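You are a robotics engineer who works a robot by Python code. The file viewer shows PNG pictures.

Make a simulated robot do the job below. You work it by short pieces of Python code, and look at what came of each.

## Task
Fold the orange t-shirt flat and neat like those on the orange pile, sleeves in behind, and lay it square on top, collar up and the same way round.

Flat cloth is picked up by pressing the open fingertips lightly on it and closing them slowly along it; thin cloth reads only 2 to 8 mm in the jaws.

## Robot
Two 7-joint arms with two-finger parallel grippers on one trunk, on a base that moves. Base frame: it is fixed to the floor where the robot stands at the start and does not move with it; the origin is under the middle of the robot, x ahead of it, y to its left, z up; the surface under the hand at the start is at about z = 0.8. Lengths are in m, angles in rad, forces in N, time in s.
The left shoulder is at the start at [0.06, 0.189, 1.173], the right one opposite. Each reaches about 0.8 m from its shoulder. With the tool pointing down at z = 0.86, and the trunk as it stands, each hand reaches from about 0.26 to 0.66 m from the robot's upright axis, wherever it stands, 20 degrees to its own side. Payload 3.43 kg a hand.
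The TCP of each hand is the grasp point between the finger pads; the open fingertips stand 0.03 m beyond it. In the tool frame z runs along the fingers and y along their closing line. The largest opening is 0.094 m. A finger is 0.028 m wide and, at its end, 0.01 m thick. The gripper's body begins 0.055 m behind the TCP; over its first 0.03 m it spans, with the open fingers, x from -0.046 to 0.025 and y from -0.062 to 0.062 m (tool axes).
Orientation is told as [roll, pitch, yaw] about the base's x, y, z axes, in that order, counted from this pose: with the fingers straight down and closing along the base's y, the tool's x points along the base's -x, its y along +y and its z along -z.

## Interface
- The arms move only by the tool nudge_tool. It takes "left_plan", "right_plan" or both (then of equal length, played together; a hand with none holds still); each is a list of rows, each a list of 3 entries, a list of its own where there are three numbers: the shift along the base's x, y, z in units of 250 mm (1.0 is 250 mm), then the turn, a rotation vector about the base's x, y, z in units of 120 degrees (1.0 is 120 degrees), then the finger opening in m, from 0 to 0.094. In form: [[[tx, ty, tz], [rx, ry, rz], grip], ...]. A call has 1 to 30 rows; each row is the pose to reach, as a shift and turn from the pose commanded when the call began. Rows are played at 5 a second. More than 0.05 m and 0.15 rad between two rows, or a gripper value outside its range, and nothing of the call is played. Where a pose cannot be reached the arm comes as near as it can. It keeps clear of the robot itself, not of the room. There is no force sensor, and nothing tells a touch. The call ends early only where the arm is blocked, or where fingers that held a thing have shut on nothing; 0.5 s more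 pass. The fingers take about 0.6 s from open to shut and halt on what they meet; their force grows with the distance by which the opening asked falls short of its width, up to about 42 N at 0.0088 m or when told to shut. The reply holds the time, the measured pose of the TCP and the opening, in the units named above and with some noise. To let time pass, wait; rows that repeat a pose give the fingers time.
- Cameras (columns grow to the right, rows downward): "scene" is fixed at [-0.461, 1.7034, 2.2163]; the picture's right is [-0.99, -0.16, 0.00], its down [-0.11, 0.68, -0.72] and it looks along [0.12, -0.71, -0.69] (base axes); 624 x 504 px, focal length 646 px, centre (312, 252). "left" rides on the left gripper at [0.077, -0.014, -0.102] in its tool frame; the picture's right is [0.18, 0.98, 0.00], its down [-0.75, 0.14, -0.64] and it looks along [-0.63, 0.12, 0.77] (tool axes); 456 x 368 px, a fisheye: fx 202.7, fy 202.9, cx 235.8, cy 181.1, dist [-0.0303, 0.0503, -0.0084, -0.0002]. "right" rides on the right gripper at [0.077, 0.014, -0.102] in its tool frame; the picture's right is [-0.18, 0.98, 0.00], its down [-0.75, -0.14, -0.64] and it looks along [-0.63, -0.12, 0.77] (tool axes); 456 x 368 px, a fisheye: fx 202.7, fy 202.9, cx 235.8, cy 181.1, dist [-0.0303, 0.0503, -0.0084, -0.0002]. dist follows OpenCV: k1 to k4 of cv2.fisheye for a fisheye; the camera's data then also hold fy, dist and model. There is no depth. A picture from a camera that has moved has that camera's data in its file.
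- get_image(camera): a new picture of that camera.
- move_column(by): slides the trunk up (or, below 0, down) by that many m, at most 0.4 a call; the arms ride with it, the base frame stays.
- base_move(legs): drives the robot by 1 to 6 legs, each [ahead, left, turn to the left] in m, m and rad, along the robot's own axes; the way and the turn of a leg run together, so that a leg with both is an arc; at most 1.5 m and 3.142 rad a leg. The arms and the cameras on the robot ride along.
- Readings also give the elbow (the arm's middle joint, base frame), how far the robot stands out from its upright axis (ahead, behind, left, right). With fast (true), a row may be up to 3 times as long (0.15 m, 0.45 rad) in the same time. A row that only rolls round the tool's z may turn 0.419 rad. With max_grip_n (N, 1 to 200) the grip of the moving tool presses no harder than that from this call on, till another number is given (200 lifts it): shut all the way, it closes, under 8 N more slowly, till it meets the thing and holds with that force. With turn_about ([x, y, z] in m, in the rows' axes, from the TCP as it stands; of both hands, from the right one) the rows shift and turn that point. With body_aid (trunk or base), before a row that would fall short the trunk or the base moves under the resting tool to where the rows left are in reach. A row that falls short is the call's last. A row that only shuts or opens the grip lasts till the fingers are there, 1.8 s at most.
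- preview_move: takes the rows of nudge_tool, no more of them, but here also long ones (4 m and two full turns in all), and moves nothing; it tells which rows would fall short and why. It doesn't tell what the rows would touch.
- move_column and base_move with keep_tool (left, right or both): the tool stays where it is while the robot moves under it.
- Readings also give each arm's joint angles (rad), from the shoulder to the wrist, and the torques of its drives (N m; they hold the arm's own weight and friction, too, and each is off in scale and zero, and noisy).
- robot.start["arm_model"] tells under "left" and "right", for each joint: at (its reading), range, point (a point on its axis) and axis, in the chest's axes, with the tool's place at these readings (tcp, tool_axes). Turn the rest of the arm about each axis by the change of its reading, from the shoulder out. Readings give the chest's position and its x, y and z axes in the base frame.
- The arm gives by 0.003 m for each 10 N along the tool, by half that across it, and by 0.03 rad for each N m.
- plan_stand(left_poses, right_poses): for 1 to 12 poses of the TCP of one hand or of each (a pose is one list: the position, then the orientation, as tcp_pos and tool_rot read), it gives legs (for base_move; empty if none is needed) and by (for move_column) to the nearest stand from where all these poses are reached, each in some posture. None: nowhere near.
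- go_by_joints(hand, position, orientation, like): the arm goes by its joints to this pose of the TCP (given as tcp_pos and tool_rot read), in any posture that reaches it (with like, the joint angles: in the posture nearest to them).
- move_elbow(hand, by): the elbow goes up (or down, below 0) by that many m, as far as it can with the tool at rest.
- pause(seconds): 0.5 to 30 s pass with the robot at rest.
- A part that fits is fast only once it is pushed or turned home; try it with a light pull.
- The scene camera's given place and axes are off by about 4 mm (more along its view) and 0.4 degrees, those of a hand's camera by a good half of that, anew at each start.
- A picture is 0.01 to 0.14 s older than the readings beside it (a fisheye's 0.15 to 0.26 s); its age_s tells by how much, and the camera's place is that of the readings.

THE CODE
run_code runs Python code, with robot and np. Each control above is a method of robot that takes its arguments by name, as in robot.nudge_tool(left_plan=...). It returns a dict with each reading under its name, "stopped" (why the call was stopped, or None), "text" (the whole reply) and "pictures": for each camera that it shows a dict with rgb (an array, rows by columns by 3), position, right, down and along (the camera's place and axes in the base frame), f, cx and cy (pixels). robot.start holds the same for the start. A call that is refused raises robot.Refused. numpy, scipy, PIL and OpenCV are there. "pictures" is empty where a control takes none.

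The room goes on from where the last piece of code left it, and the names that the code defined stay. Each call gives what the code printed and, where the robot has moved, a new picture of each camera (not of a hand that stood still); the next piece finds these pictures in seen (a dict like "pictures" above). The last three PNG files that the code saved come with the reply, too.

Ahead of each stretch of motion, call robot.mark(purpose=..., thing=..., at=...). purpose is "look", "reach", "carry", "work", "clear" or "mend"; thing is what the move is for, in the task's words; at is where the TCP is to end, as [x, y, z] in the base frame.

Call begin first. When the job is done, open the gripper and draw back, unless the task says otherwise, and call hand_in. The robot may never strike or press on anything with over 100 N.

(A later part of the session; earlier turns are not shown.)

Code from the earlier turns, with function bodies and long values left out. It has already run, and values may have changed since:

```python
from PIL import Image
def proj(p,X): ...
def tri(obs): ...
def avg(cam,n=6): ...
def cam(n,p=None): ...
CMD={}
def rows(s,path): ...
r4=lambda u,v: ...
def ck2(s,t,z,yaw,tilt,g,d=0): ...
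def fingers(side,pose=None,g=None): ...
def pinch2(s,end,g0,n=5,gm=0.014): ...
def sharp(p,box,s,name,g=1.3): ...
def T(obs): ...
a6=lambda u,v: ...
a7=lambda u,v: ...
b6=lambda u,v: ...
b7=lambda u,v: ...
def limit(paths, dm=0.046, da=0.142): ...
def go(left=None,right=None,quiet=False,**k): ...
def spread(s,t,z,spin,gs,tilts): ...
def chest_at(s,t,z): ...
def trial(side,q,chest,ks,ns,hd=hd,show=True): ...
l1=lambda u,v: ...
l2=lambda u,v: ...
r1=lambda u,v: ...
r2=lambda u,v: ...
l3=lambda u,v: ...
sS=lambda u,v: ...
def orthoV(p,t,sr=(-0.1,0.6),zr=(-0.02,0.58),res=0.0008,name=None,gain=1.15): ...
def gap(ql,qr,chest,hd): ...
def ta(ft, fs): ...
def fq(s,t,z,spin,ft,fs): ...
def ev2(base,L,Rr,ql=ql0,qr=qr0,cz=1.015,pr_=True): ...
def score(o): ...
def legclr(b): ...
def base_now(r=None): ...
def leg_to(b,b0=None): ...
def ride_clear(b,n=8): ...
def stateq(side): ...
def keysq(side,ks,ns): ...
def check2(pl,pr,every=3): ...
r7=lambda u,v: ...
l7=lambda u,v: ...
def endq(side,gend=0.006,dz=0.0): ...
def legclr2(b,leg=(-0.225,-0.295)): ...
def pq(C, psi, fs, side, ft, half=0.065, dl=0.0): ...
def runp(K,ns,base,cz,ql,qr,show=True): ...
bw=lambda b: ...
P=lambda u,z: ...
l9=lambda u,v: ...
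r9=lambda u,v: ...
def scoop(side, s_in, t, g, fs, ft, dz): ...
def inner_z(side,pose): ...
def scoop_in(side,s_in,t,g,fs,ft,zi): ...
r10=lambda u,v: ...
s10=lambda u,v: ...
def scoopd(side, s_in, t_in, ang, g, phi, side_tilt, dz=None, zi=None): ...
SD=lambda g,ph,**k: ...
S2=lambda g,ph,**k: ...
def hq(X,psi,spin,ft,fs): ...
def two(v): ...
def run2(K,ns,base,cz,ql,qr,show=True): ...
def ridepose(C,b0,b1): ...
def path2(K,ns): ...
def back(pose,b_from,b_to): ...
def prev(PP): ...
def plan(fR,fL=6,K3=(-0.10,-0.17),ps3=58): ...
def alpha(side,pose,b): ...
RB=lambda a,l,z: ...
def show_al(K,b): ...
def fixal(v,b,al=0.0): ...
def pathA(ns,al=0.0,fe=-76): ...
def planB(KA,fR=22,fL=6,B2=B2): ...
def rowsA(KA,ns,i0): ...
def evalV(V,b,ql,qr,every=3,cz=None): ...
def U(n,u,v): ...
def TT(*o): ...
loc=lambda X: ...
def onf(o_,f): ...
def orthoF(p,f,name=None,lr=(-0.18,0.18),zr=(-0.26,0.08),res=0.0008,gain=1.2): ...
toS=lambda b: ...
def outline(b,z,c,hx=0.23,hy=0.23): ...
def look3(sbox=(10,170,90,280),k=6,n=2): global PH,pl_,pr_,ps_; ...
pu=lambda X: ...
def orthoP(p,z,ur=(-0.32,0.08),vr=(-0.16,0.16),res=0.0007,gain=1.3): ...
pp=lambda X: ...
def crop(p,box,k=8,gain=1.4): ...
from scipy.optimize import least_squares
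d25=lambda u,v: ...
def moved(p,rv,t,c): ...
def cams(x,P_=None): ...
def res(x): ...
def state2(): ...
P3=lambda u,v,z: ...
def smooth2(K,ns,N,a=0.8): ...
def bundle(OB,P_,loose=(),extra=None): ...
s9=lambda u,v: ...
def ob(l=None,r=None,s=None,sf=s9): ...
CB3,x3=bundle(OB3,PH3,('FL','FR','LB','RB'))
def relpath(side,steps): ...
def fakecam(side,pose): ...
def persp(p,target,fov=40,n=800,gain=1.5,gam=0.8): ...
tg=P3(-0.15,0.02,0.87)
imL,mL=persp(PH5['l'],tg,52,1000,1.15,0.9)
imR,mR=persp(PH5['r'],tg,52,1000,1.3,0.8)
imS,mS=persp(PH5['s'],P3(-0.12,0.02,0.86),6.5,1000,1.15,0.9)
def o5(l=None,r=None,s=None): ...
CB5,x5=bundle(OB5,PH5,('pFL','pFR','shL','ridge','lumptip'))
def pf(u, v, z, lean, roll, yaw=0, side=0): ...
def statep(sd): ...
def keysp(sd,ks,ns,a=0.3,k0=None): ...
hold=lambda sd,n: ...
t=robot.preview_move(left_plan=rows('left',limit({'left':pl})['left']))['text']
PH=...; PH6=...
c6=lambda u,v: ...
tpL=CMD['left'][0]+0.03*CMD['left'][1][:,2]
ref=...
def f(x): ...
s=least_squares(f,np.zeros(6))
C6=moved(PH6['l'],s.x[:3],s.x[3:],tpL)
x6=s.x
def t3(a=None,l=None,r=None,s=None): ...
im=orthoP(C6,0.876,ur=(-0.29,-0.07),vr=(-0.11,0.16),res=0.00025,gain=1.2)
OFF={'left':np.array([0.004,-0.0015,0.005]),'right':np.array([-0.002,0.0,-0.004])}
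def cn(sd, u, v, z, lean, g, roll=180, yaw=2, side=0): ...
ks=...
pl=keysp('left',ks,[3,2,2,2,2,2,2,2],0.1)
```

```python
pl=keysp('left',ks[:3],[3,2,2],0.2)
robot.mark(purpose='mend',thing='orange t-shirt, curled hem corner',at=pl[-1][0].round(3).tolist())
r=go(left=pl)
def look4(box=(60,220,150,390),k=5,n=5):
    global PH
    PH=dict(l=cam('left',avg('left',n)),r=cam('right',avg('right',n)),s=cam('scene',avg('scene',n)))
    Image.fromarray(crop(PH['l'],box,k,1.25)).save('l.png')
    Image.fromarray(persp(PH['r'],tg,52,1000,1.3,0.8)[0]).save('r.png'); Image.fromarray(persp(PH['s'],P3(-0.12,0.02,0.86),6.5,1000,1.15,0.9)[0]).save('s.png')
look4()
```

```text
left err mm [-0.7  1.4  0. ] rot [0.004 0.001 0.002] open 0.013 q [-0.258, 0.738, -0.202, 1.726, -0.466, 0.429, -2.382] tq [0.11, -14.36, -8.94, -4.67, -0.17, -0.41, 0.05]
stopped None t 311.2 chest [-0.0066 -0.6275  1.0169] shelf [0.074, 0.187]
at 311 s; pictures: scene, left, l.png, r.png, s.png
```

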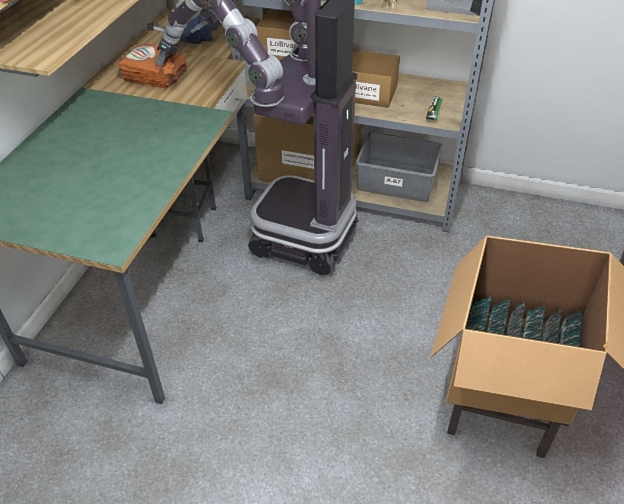

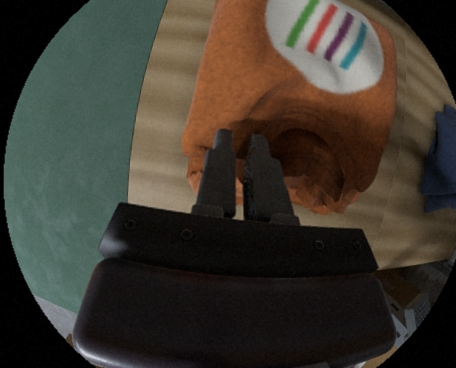

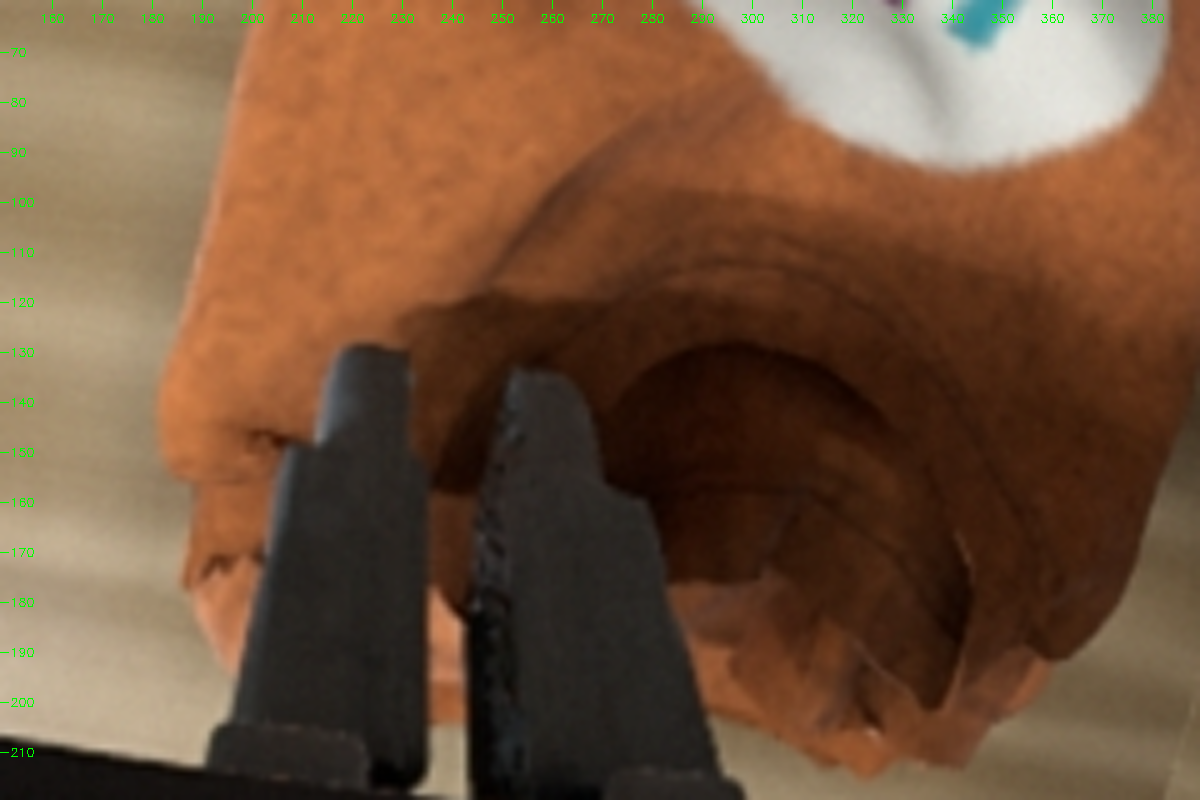

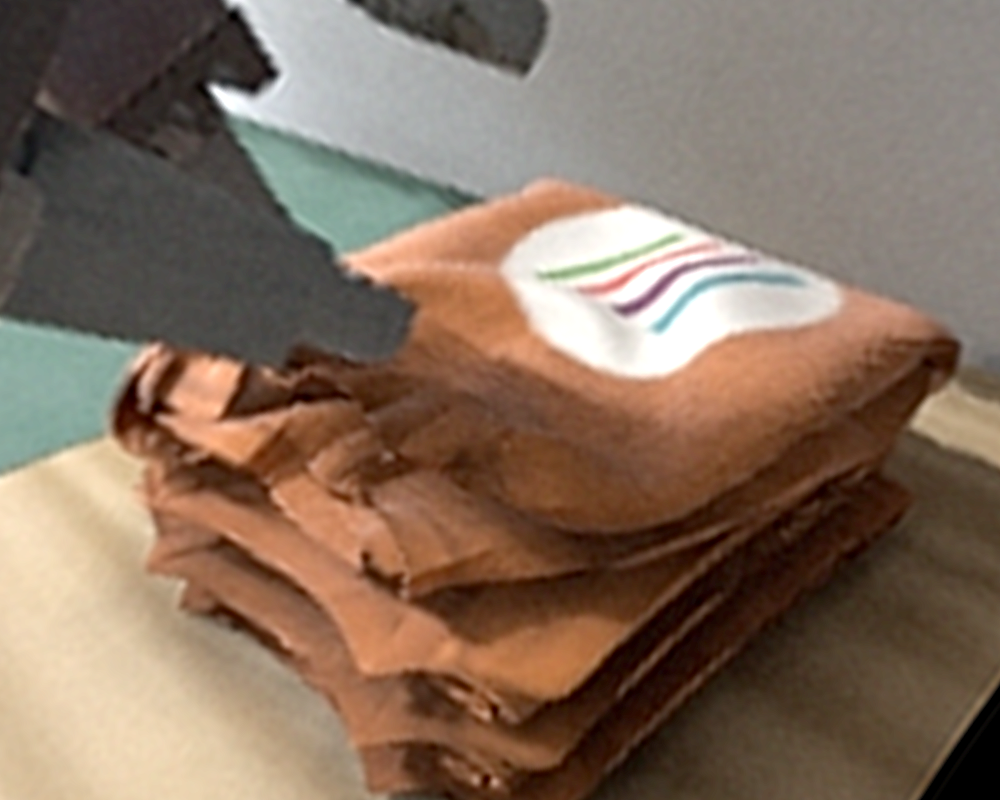

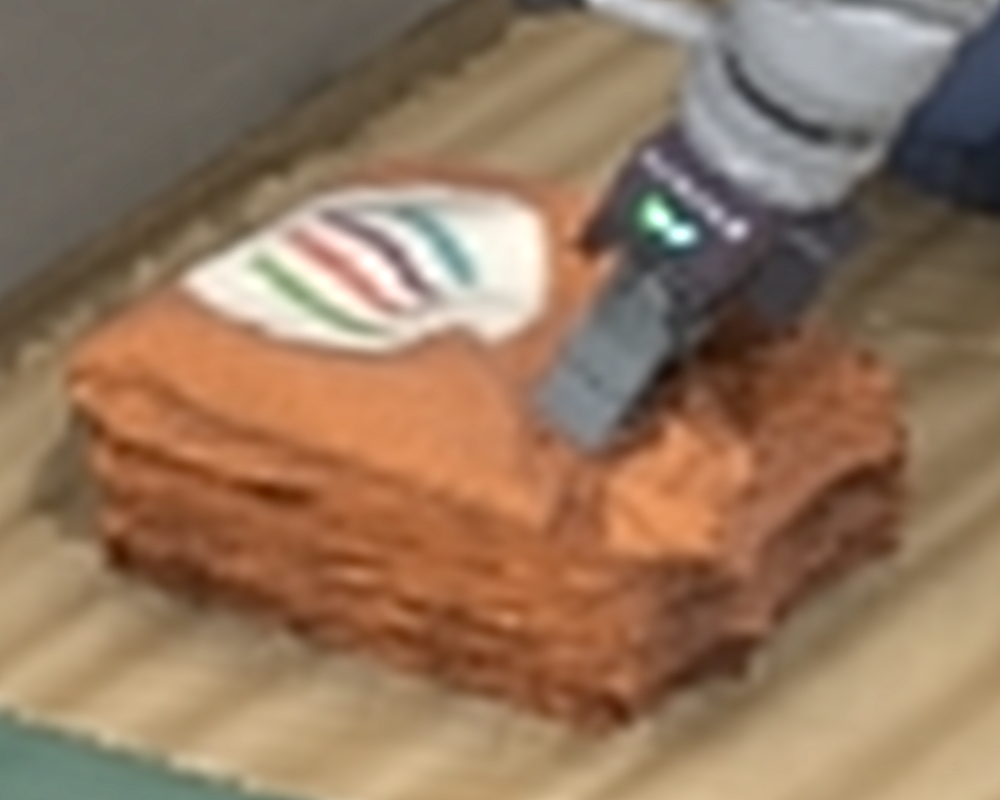

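```python
ks2=[cn('left',-0.220,0.085,0.884,30,0.014),cn('left',-0.240,0.087,0.875,30,0.014),cn('left',-0.256,0.088,0.867,30,0.014),cn('left',-0.278,0.086,0.872,31,0.014),cn('left',-0.292,0.08,0.905,33,0.014)]
pl=keysp('left',ks2,[2,2,2,2,2],0.1)
t=robot.preview_move(left_plan=rows('left',pl))['text']; print(t)
if 'every row' in t:
    robot.mark(purpose='work',thing='orange t-shirt, curled hem corner',at=pl[5][0].round(3).tolist())
    r=go(left=pl); look4((0,170,160,390),6,8)
```

```text
every row is in reach
left err mm [-1.   1.9  0.2] rot [-0.004  0.     0.004] open 0.013 q [-0.361, 0.429, -0.075, 2.079, -0.956, 0.312, -1.791] tq [0.54, -10.36, -7.89, -4.6, -0.1, -0.09, 0.02]
stopped None t 313.7 chest [-0.0071 -0.6274  1.0169] shelf [0.123, 0.187]
at 314 s; pictures: scene, left, l.png, r.png, s.png
```

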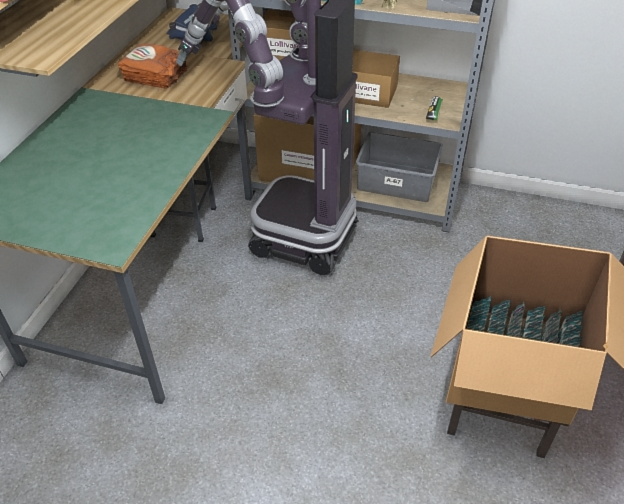

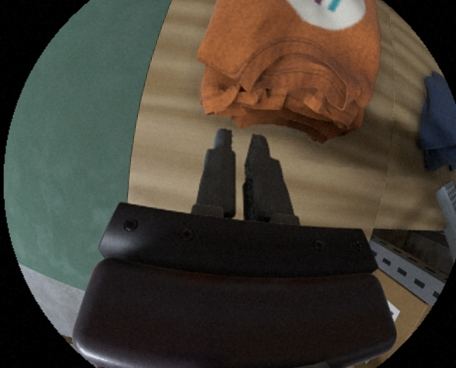

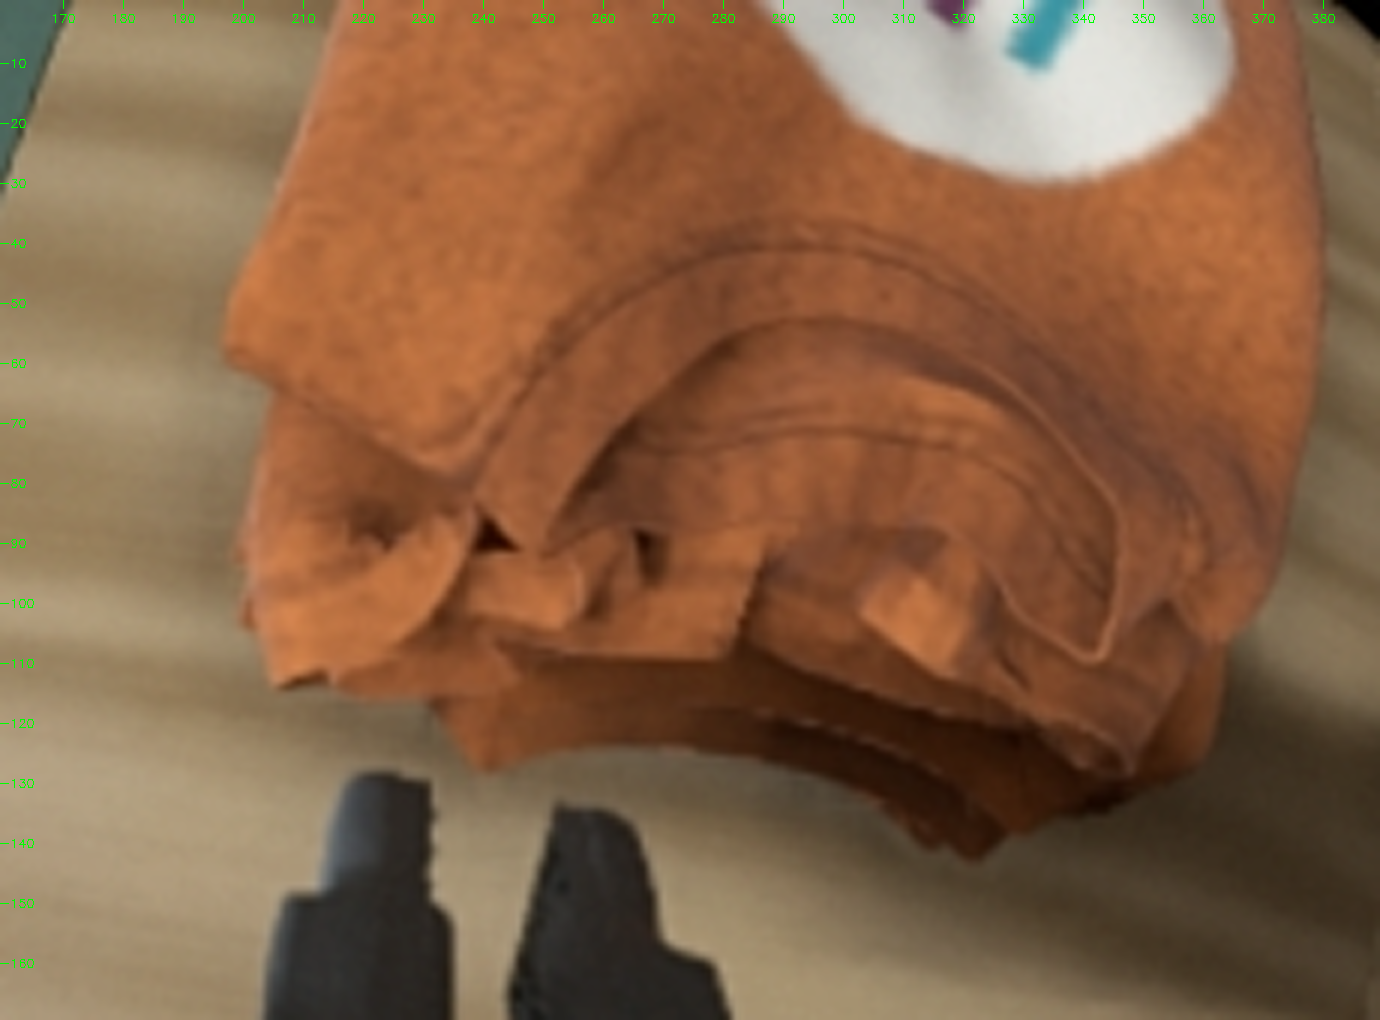

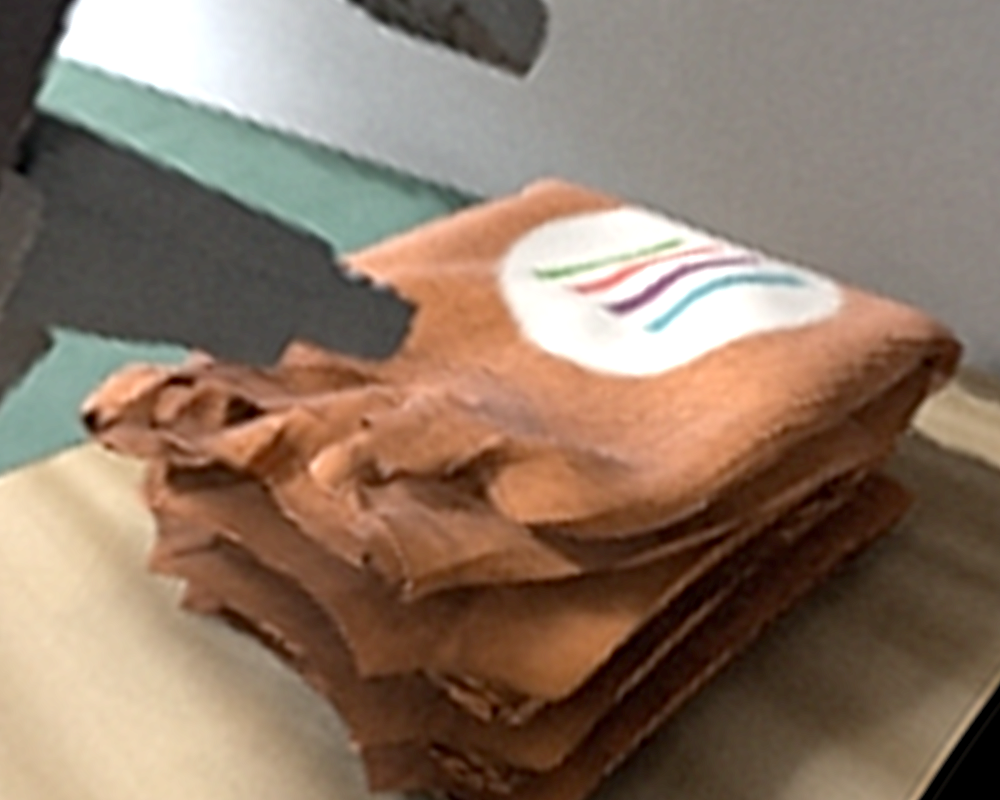

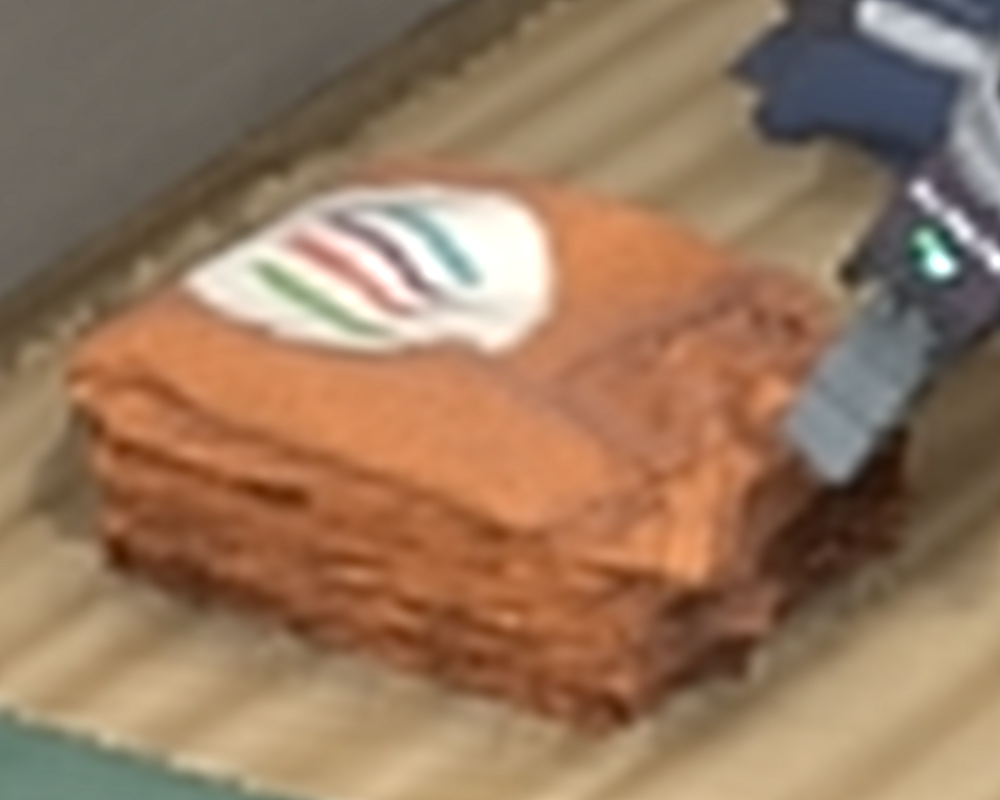

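```python
PH7=dict(PH); tpL=CMD['left'][0]+0.03*CMD['left'][1][:,2]
ref={'tealN':((1030,66),P3(-0.0882,0.0018,0.8894)),'neck2':((492,770),P3(-0.2511,0.0732,0.8309)),'neckR':((1020,833),P3(-0.2409,-0.0309,0.8528)),'shR':((1228,640),P3(-0.2034,-0.0433,0.896)),'hemR':((1130,775),P3(-0.2292,-0.0377,0.8767))}
def f(x):
    C=moved(PH7['l'],x[:3],x[3:],tpL); return np.r_[np.concatenate([(proj(C,np.array(X))-c6(*uv))/1.5 for uv,X in ref.values()]),(x[:3]-x6[:3])/0.008,(x[3:]-x6[3:])/0.002]
s=least_squares(f,x6); print(np.degrees(s.x[:3]).round(2),s.x[3:].round(4),s.fun.round(1)); C6=moved(PH7['l'],s.x[:3],s.x[3:],tpL); x7=s.x
CB5=dict(CB5); CB5['r']=dict(CB5['r'],rgb=PH7['r']['rgb']); CB5['s']=dict(CB5['s'],rgb=PH7['s']['rgb'])
print('hemL',t3((278,686),None,(85,412),(700,580)))
print('shL',t3((226,352),None,None,(540,535)))
print('neckL',t3((530,552),None,(200,358),(680,470)))
print('neckR',t3((1100,660),None,(388,462)))
print('flap2',t3((728,657),None,(238,465)))
print('tealN',t3((1030,66),None,(650,330),(472,282)))
Image.fromarray(orthoP(C6,0.882,ur=(-0.29,-0.07),vr=(-0.11,0.16),res=0.00025,gain=1.2)).save('o.png')
Image.fromarray(np.hstack([orthoP(CB3['s'],0.858),orthoP(CB5['s'],0.888)])).save('s.png')
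```

```text
[0.14 0.1  0.27] [-0.0037  0.0021 -0.0042] [ 0.8 -0.1 -0.3 -0.5  0.3  0.1  0.2 -0.2 -0.2  0.1 -0.3 -0.5 -0.5  0.5
 -0.6  0.7]
hemL (array([-0.2501,  0.1134,  0.87  ]), [[-0.2, -1.3], [0.9, 0.1], [-0.0, -0.2]])
shL (array([-0.1997,  0.1328,  0.8803]), [[0.0, 0.6], [-0.1, -0.1]])
neckL (array([-0.2237,  0.0812,  0.8906]), [[-0.8, -4.2], [2.4, -0.0], [0.2, -0.6]])
neckR (array([-0.2183, -0.0138,  0.8979]), [[0.0, -0.1], [0.1, -0.0]])
flap2 (array([-0.2315,  0.0432,  0.8758]), [[-0.1, 0.1], [-0.1, -0.1]])
tealN (array([-0.0904,  0.0037,  0.8901]), [[0.0, 0.1], [-0.4, 0.0], [0.1, 0.1]])
at 314 s; pictures: o.png, s.png
```

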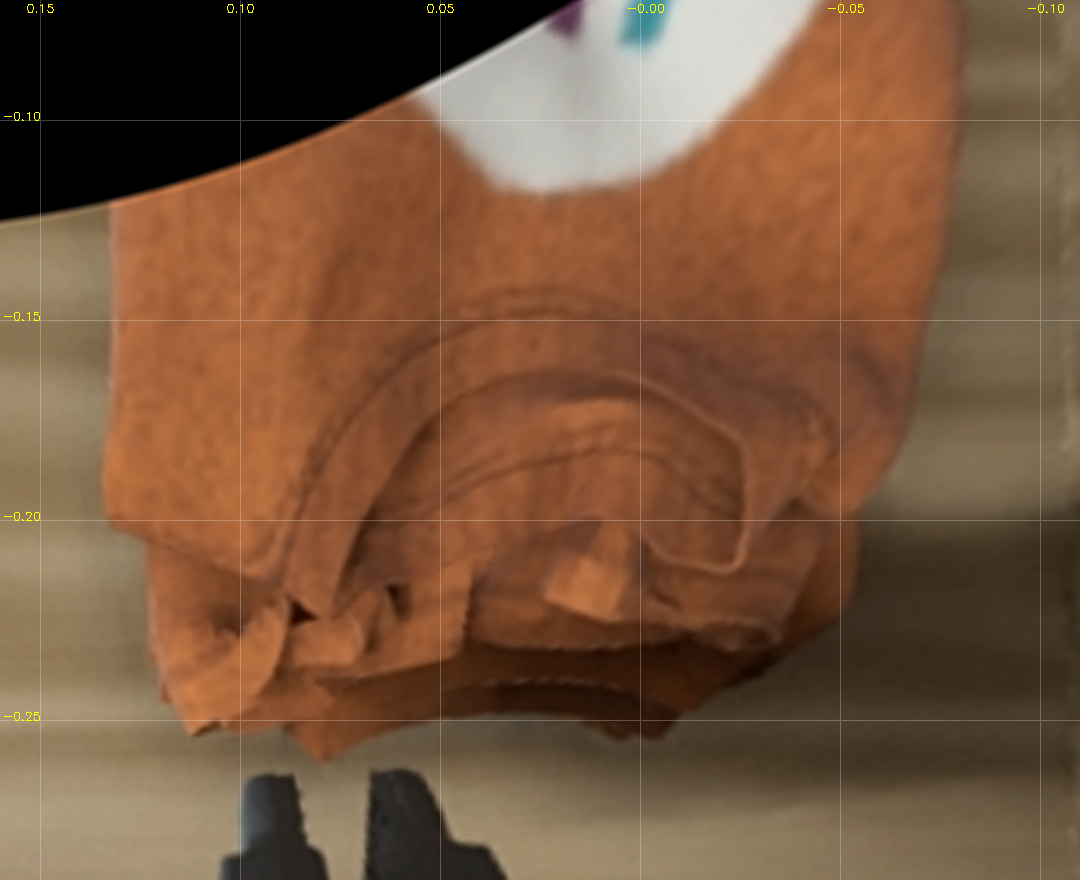

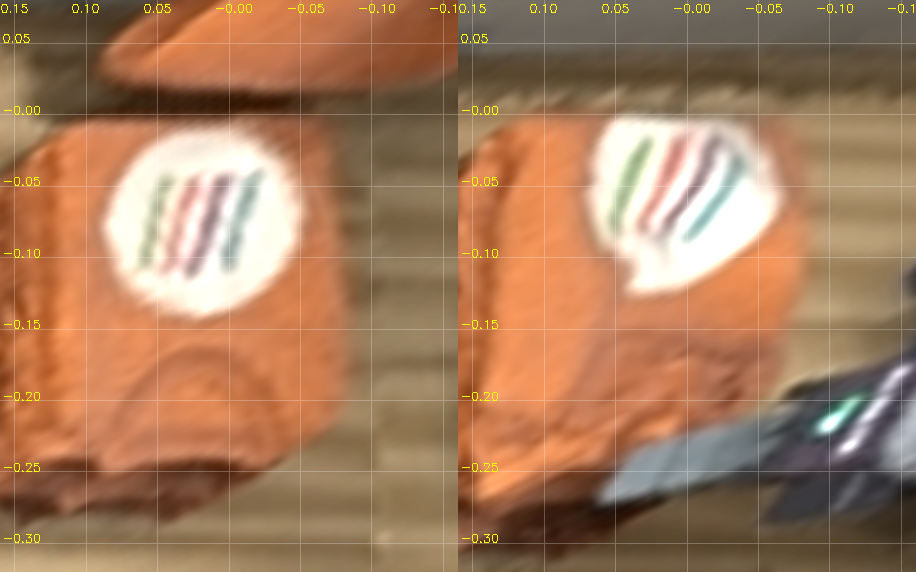

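```python
def cr(u,v,z,lean,yaw,g=0.0):
    # key for the lower edge of the shut right fingertips at the true place (u,v,z)
    o=OFF['right']; a=np.radians(lean); y=np.radians(yaw); d=0.01+g/2
    return (u+d*np.cos(a)*np.cos(y)+o[0],v+d*np.cos(a)*np.sin(y)+o[1],z+d*np.sin(a)+o[2],lean,-90,yaw,0,g)
ksR=[cr(-0.215,-0.04,0.93,52,24,0.006),cr(-0.193,-0.031,0.905,50,24),cr(-0.195,-0.033,0.888,50,24),cr(-0.204,-0.040,0.874,50,24),cr(-0.217,-0.050,0.870,50,24),cr(-0.222,-0.054,0.878,50,24),cr(-0.24,-0.066,0.91,52,24),cr(-0.27,-0.085,0.955,55,22)]
pr=keysp('right',ksR,[3,2,2,2,2,1,2,2],0.1)
pl=keysp('left',[(-0.275,0.105,0.93,35,180,2,0,0.014)],[4]); pl+=[pl[-1]]*(len(pr)-len(pl))
check2(pl,pr,2)
```

```text
left max err 0.0002 min shelf 0.114 at 3/16 qend [-0.3   0.38 -0.07  2.12 -1.04  0.27 -1.76]
right max err 0.0001 min shelf 0.178 at 1/16 qend [-0.06  0.19  0.28  2.07 -0.83 -0.46 -1.04]
gap min 0.060 at 1
   0 [-0.35  0.43 -0.07  2.08 -0.97  0.31 -1.79] [-0.1   0.28  0.19  2.01 -0.91 -0.42 -0.8 ] 0.062
   2 [-0.32  0.39 -0.07  2.11 -1.02  0.28 -1.77] [-0.17  0.42  0.19  1.86 -0.9  -0.33 -0.9 ] 0.061
   4 [-0.3   0.38 -0.07  2.12 -1.04  0.27 -1.76] [-0.19  0.55  0.17  1.76 -0.94 -0.29 -0.85] 0.066
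   6 [-0.3   0.38 -0.07  2.12 -1.04  0.27 -1.76] [-0.19  0.55  0.23  1.74 -0.84 -0.32 -0.96] 0.069
   8 [-0.3   0.38 -0.07  2.12 -1.04  0.27 -1.76] [-0.17  0.54  0.28  1.75 -0.76 -0.37 -1.06] 0.073
   10 [-0.3   0.38 -0.07  2.12 -1.04  0.27 -1.76] [-0.15  0.5   0.32  1.8  -0.73 -0.41 -1.11] 0.076
   12 [-0.3   0.38 -0.07  2.12 -1.04  0.27 -1.76] [-0.12  0.42  0.3   1.87 -0.79 -0.42 -1.07] 0.076
   14 [-0.3   0.38 -0.07  2.12 -1.04  0.27 -1.76] [-0.08  0.28  0.29  2.   -0.82 -0.45 -1.05] 0.084
   15 [-0.3   0.38 -0.07  2.12 -1.04  0.27 -1.76] [-0.06  0.19  0.28  2.07 -0.83 -0.46 -1.04] 0.093
rows 16
every row is in reach
at 314 s; pictures: scene
```

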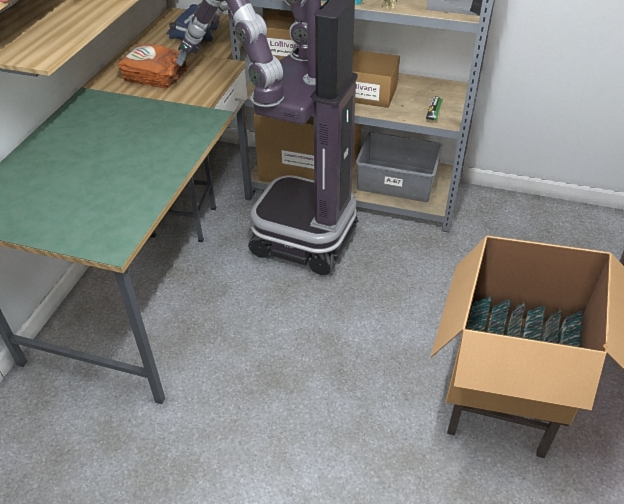

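```python
pr=keysp('right',ksR[:2],[4,2],0.3)
check2(hold('left',len(pr)),pr,5)
robot.mark(purpose='mend',thing='orange t-shirt, raised right shoulder',at=pr[-1][0].round(3).tolist())
r=go(right=pr); look4((0,170,180,410),6,5)
```

```text
left max err 0.0000 min shelf 0.125 at 0/6 qend [-0.36  0.44 -0.08  2.07 -0.95  0.32 -1.8 ]
right max err 0.0000 min shelf 0.178 at 1/6 qend [-0.19  0.55  0.17  1.75 -0.93 -0.29 -0.86]
gap min 0.039 at 4
   0 [-0.36  0.44 -0.08  2.07 -0.95  0.32 -1.8 ] [-0.09  0.25  0.18  2.04 -0.92 -0.44 -0.77] 0.061
   5 [-0.36  0.44 -0.08  2.07 -0.95  0.32 -1.8 ] [-0.19  0.55  0.17  1.75 -0.93 -0.29 -0.86] 0.041
   5 [-0.36  0.44 -0.08  2.07 -0.95  0.32 -1.8 ] [-0.19  0.55  0.17  1.75 -0.93 -0.29 -0.86] 0.041
rows 6
every row is in reach
right err mm [-0.1  1.5  0.5] rot [0.003 0.005 0.002] open 0.0 q [-0.197, 0.538, 0.171, 1.758, -0.948, -0.291, -0.843] tq [0.0, -14.66, -9.67, -4.57, 0.3, -0.68, 0.05]
stopped None t 315.4 chest [-0.0065 -0.6273  1.0169] shelf [0.123, 0.193]
at 315 s; pictures: scene, right, l.png, r.png, s.png
```

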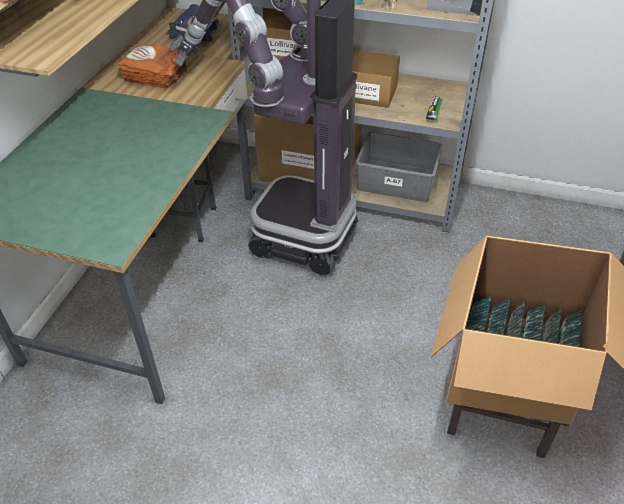

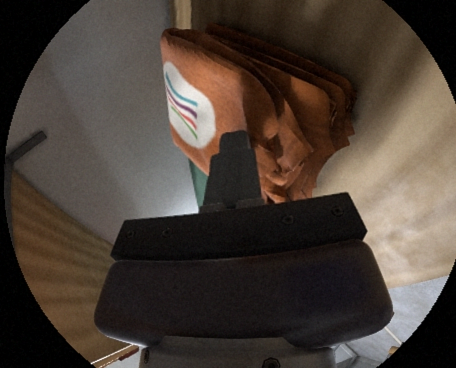

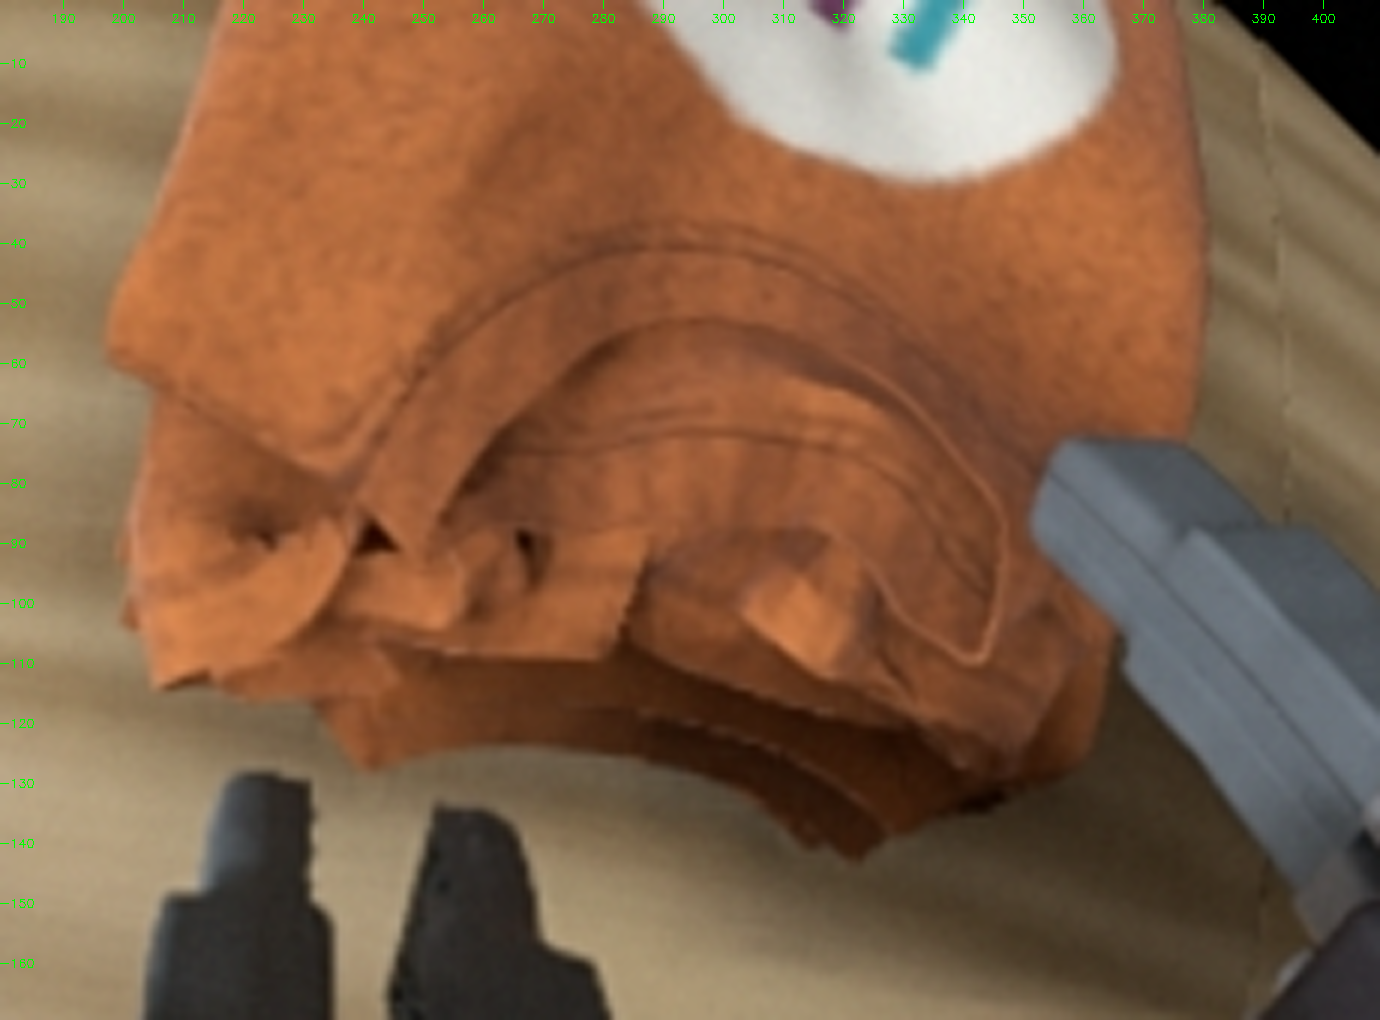

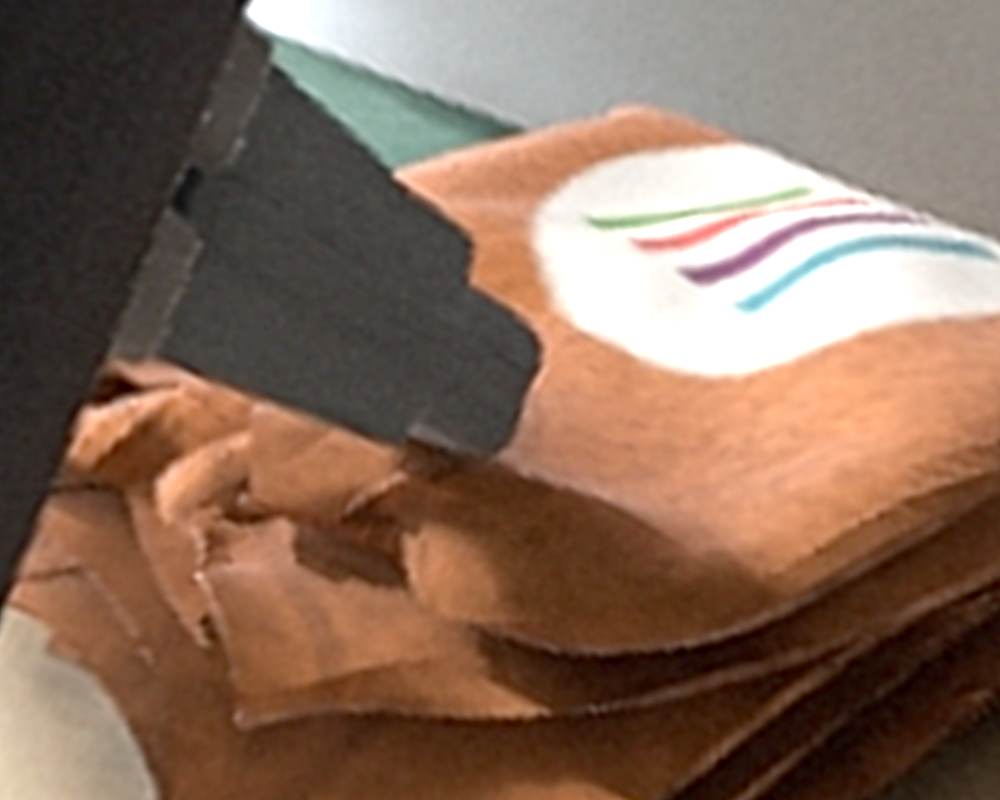

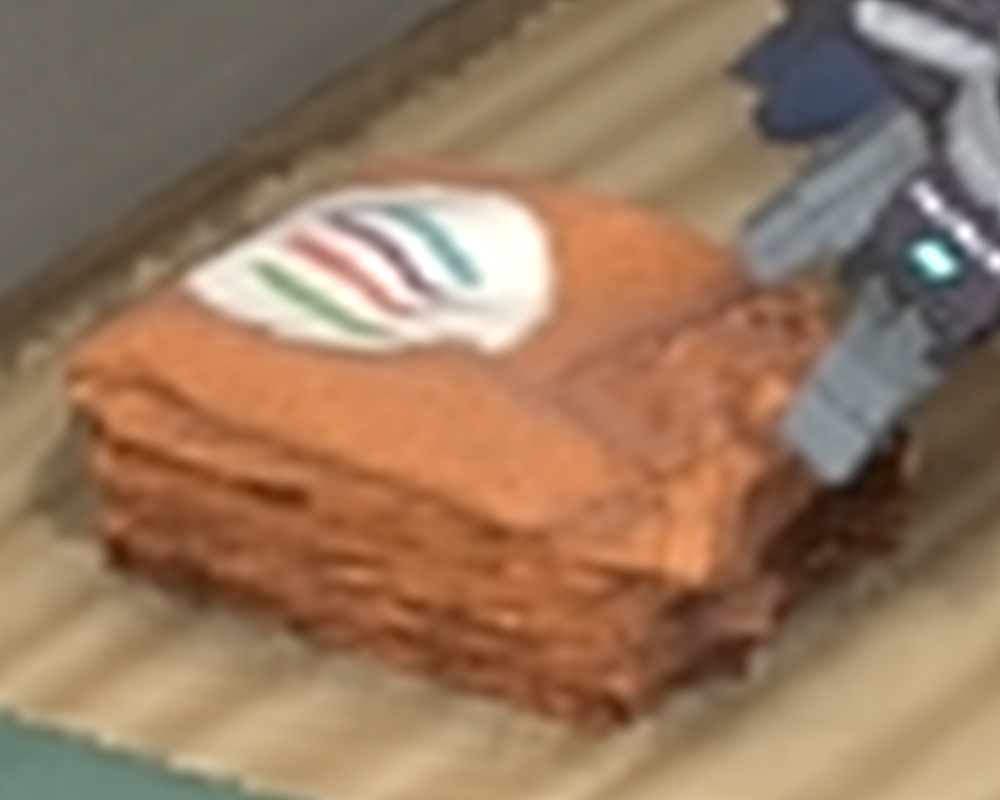

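```python
pr=keysp('right',[cr(-0.194,-0.030,0.888,50,24),cr(-0.203,-0.037,0.873,50,24),cr(-0.217,-0.048,0.869,50,24)],[2,2,3],0.1)
robot.mark(purpose='work',thing='orange t-shirt, raised right shoulder',at=pr[-1][0].round(3).tolist())
r=go(right=pr); look4((0,170,180,410),6,4)
```

```text
right err mm [-0.2  1.1  0.7] rot [0.003 0.001 0.002] open 0.0 q [-0.159, 0.487, 0.332, 1.789, -0.726, -0.403, -1.11] tq [-0.14, -12.36, -9.05, -3.72, 0.17, -0.54, 0.07]
stopped None t 317.2 chest [-0.0067 -0.6273  1.0169] shelf [0.124, 0.226]
at 317 s; pictures: scene, right, l.png, r.png, s.png
```

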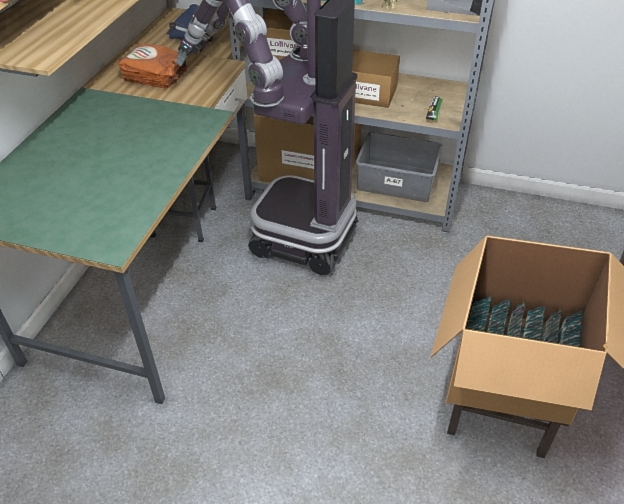

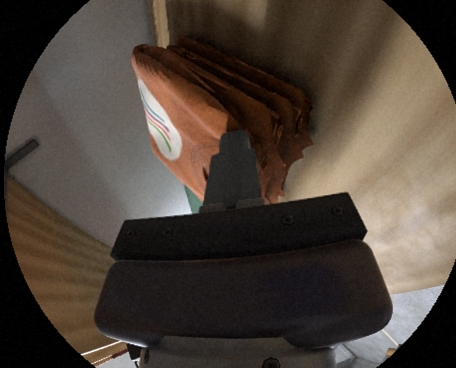

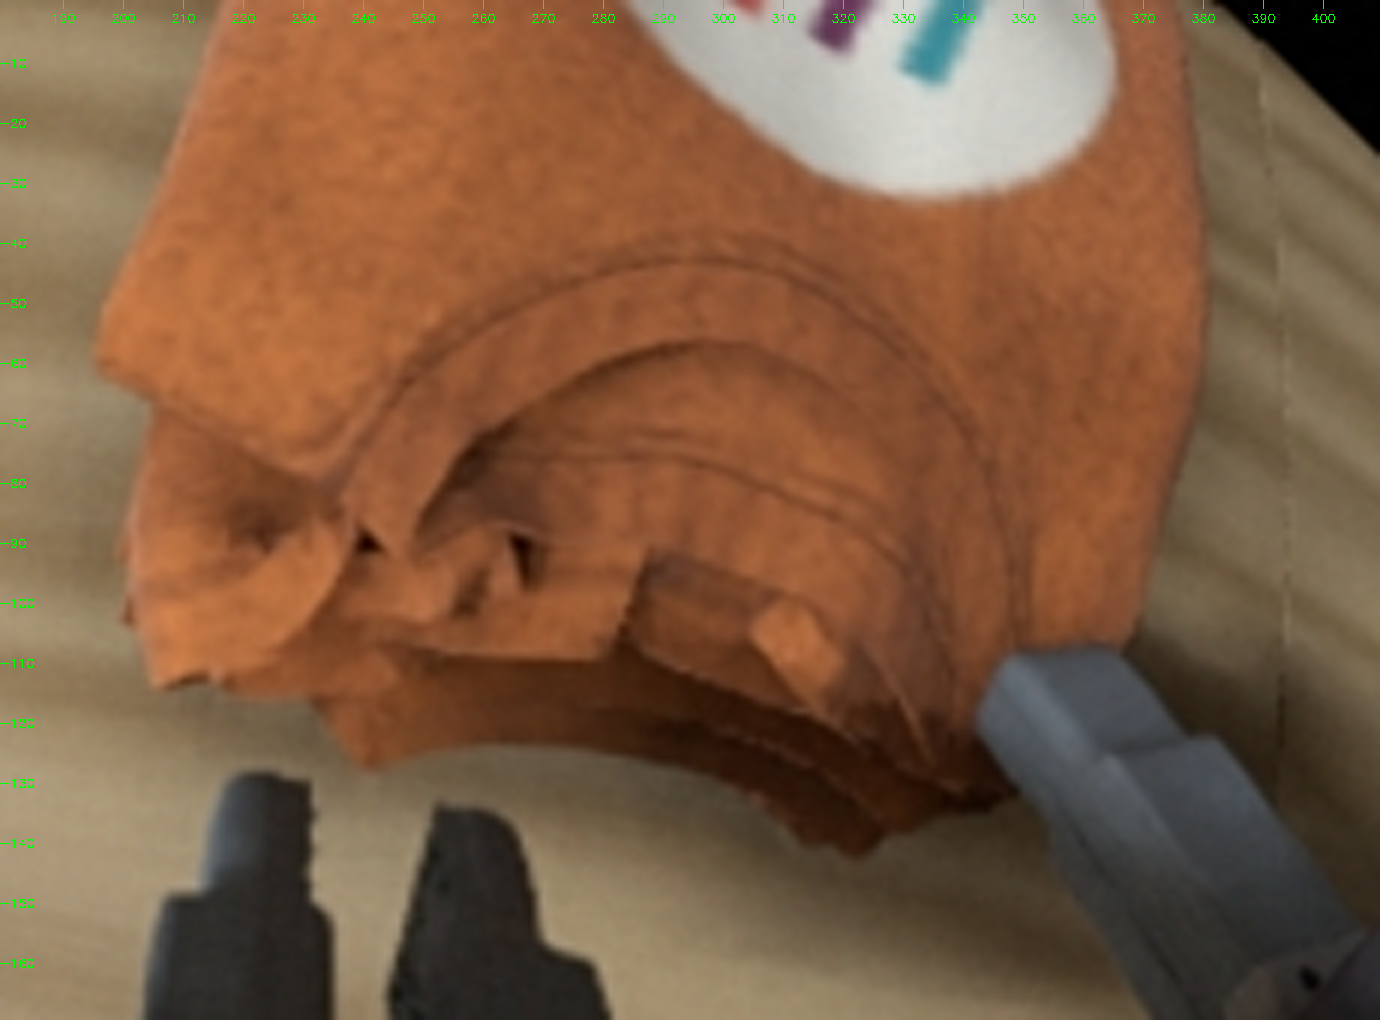

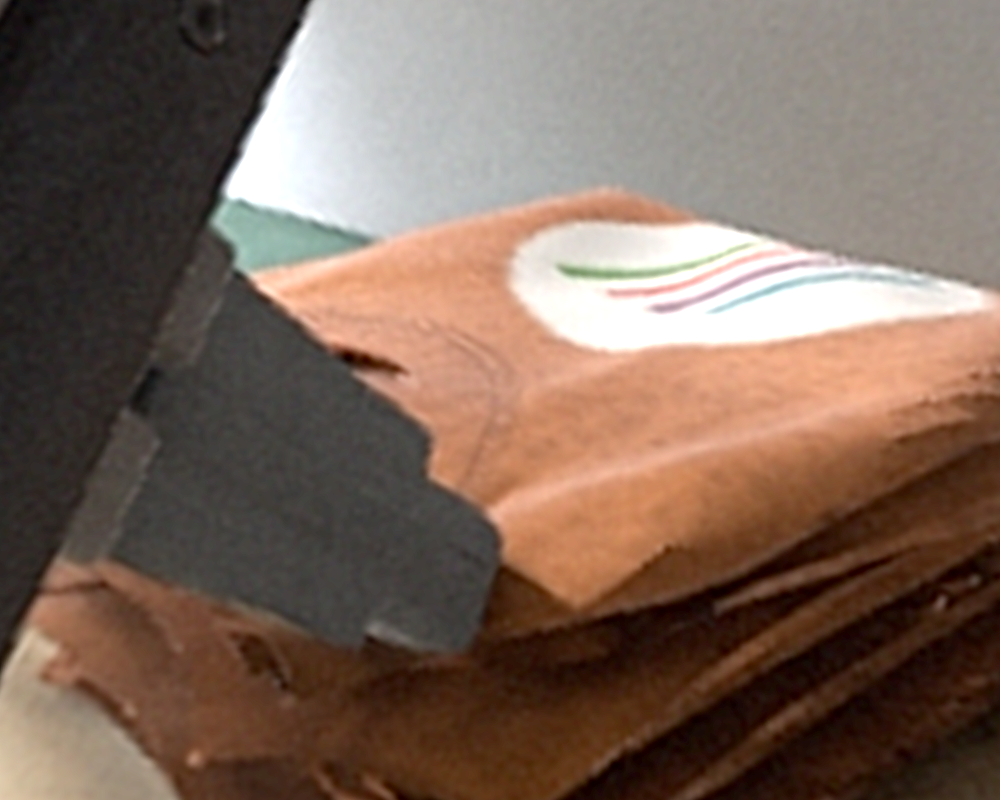

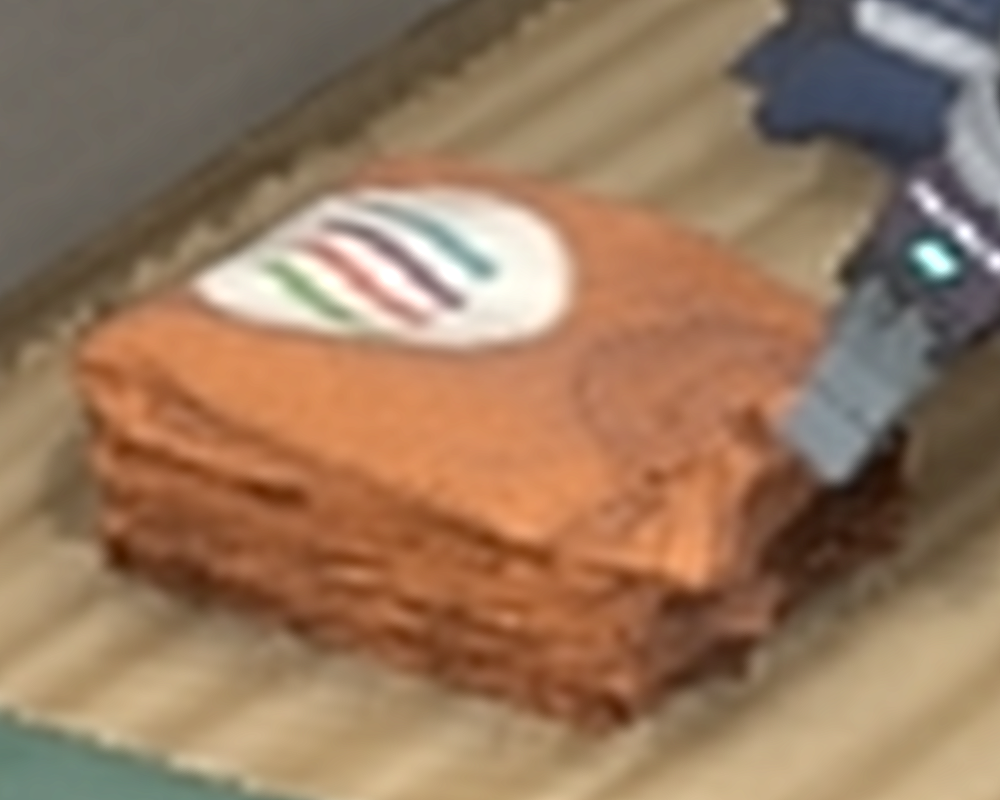

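```python
pl=keysp('left',[cn('left',-0.235,0.10,0.916,33,0.014),cn('left',-0.197,0.107,0.902,33,0.014),cn('left',-0.197,0.107,0.882,33,0.014),cn('left',-0.207,0.107,0.874,33,0.014),cn('left',-0.224,0.106,0.872,33,0.014)],[2,2,2,2,3],0.1)
check2(pl,hold('right',len(pl)),5)
robot.mark(purpose='work',thing='orange t-shirt, left shoulder',at=pl[-1][0].round(3).tolist())
r=go(left=pl); look4((40,230,160,410),5,4)
```

```text
left max err 0.0002 min shelf 0.072 at 3/11 qend [-0.24  0.65 -0.1   1.88 -0.84  0.26 -2.02]
right max err 0.0000 min shelf 0.226 at 0/11 qend [-0.16  0.49  0.33  1.78 -0.72 -0.4  -1.12]
gap min 0.049 at 0
   0 [-0.31  0.5  -0.13  1.99 -0.77  0.33 -2.04] [-0.16  0.49  0.33  1.78 -0.72 -0.4  -1.12] 0.049
   5 [-0.21  0.71 -0.15  1.77 -0.62  0.31 -2.26] [-0.16  0.49  0.33  1.78 -0.72 -0.4  -1.12] 0.055
   10 [-0.24  0.65 -0.1   1.88 -0.84  0.26 -2.02] [-0.16  0.49  0.33  1.78 -0.72 -0.4  -1.12] 0.051
   10 [-0.24  0.65 -0.1   1.88 -0.84  0.26 -2.02] [-0.16  0.49  0.33  1.78 -0.72 -0.4  -1.12] 0.051
rows 11
every row is in reach
left err mm [0.2 1.5 0.6] rot [-0.001  0.002  0.002] open 0.013 q [-0.232, 0.625, -0.077, 1.871, -0.829, 0.257, -2.028] tq [0.28, -12.32, -8.43, -3.87, -0.3, -0.15, 0.13]
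stopped None t 319.8 chest [-0.0064 -0.6272  1.0168] shelf [0.105, 0.226]
at 324 s; pictures: scene, left, l.png, r.png, s.png
```

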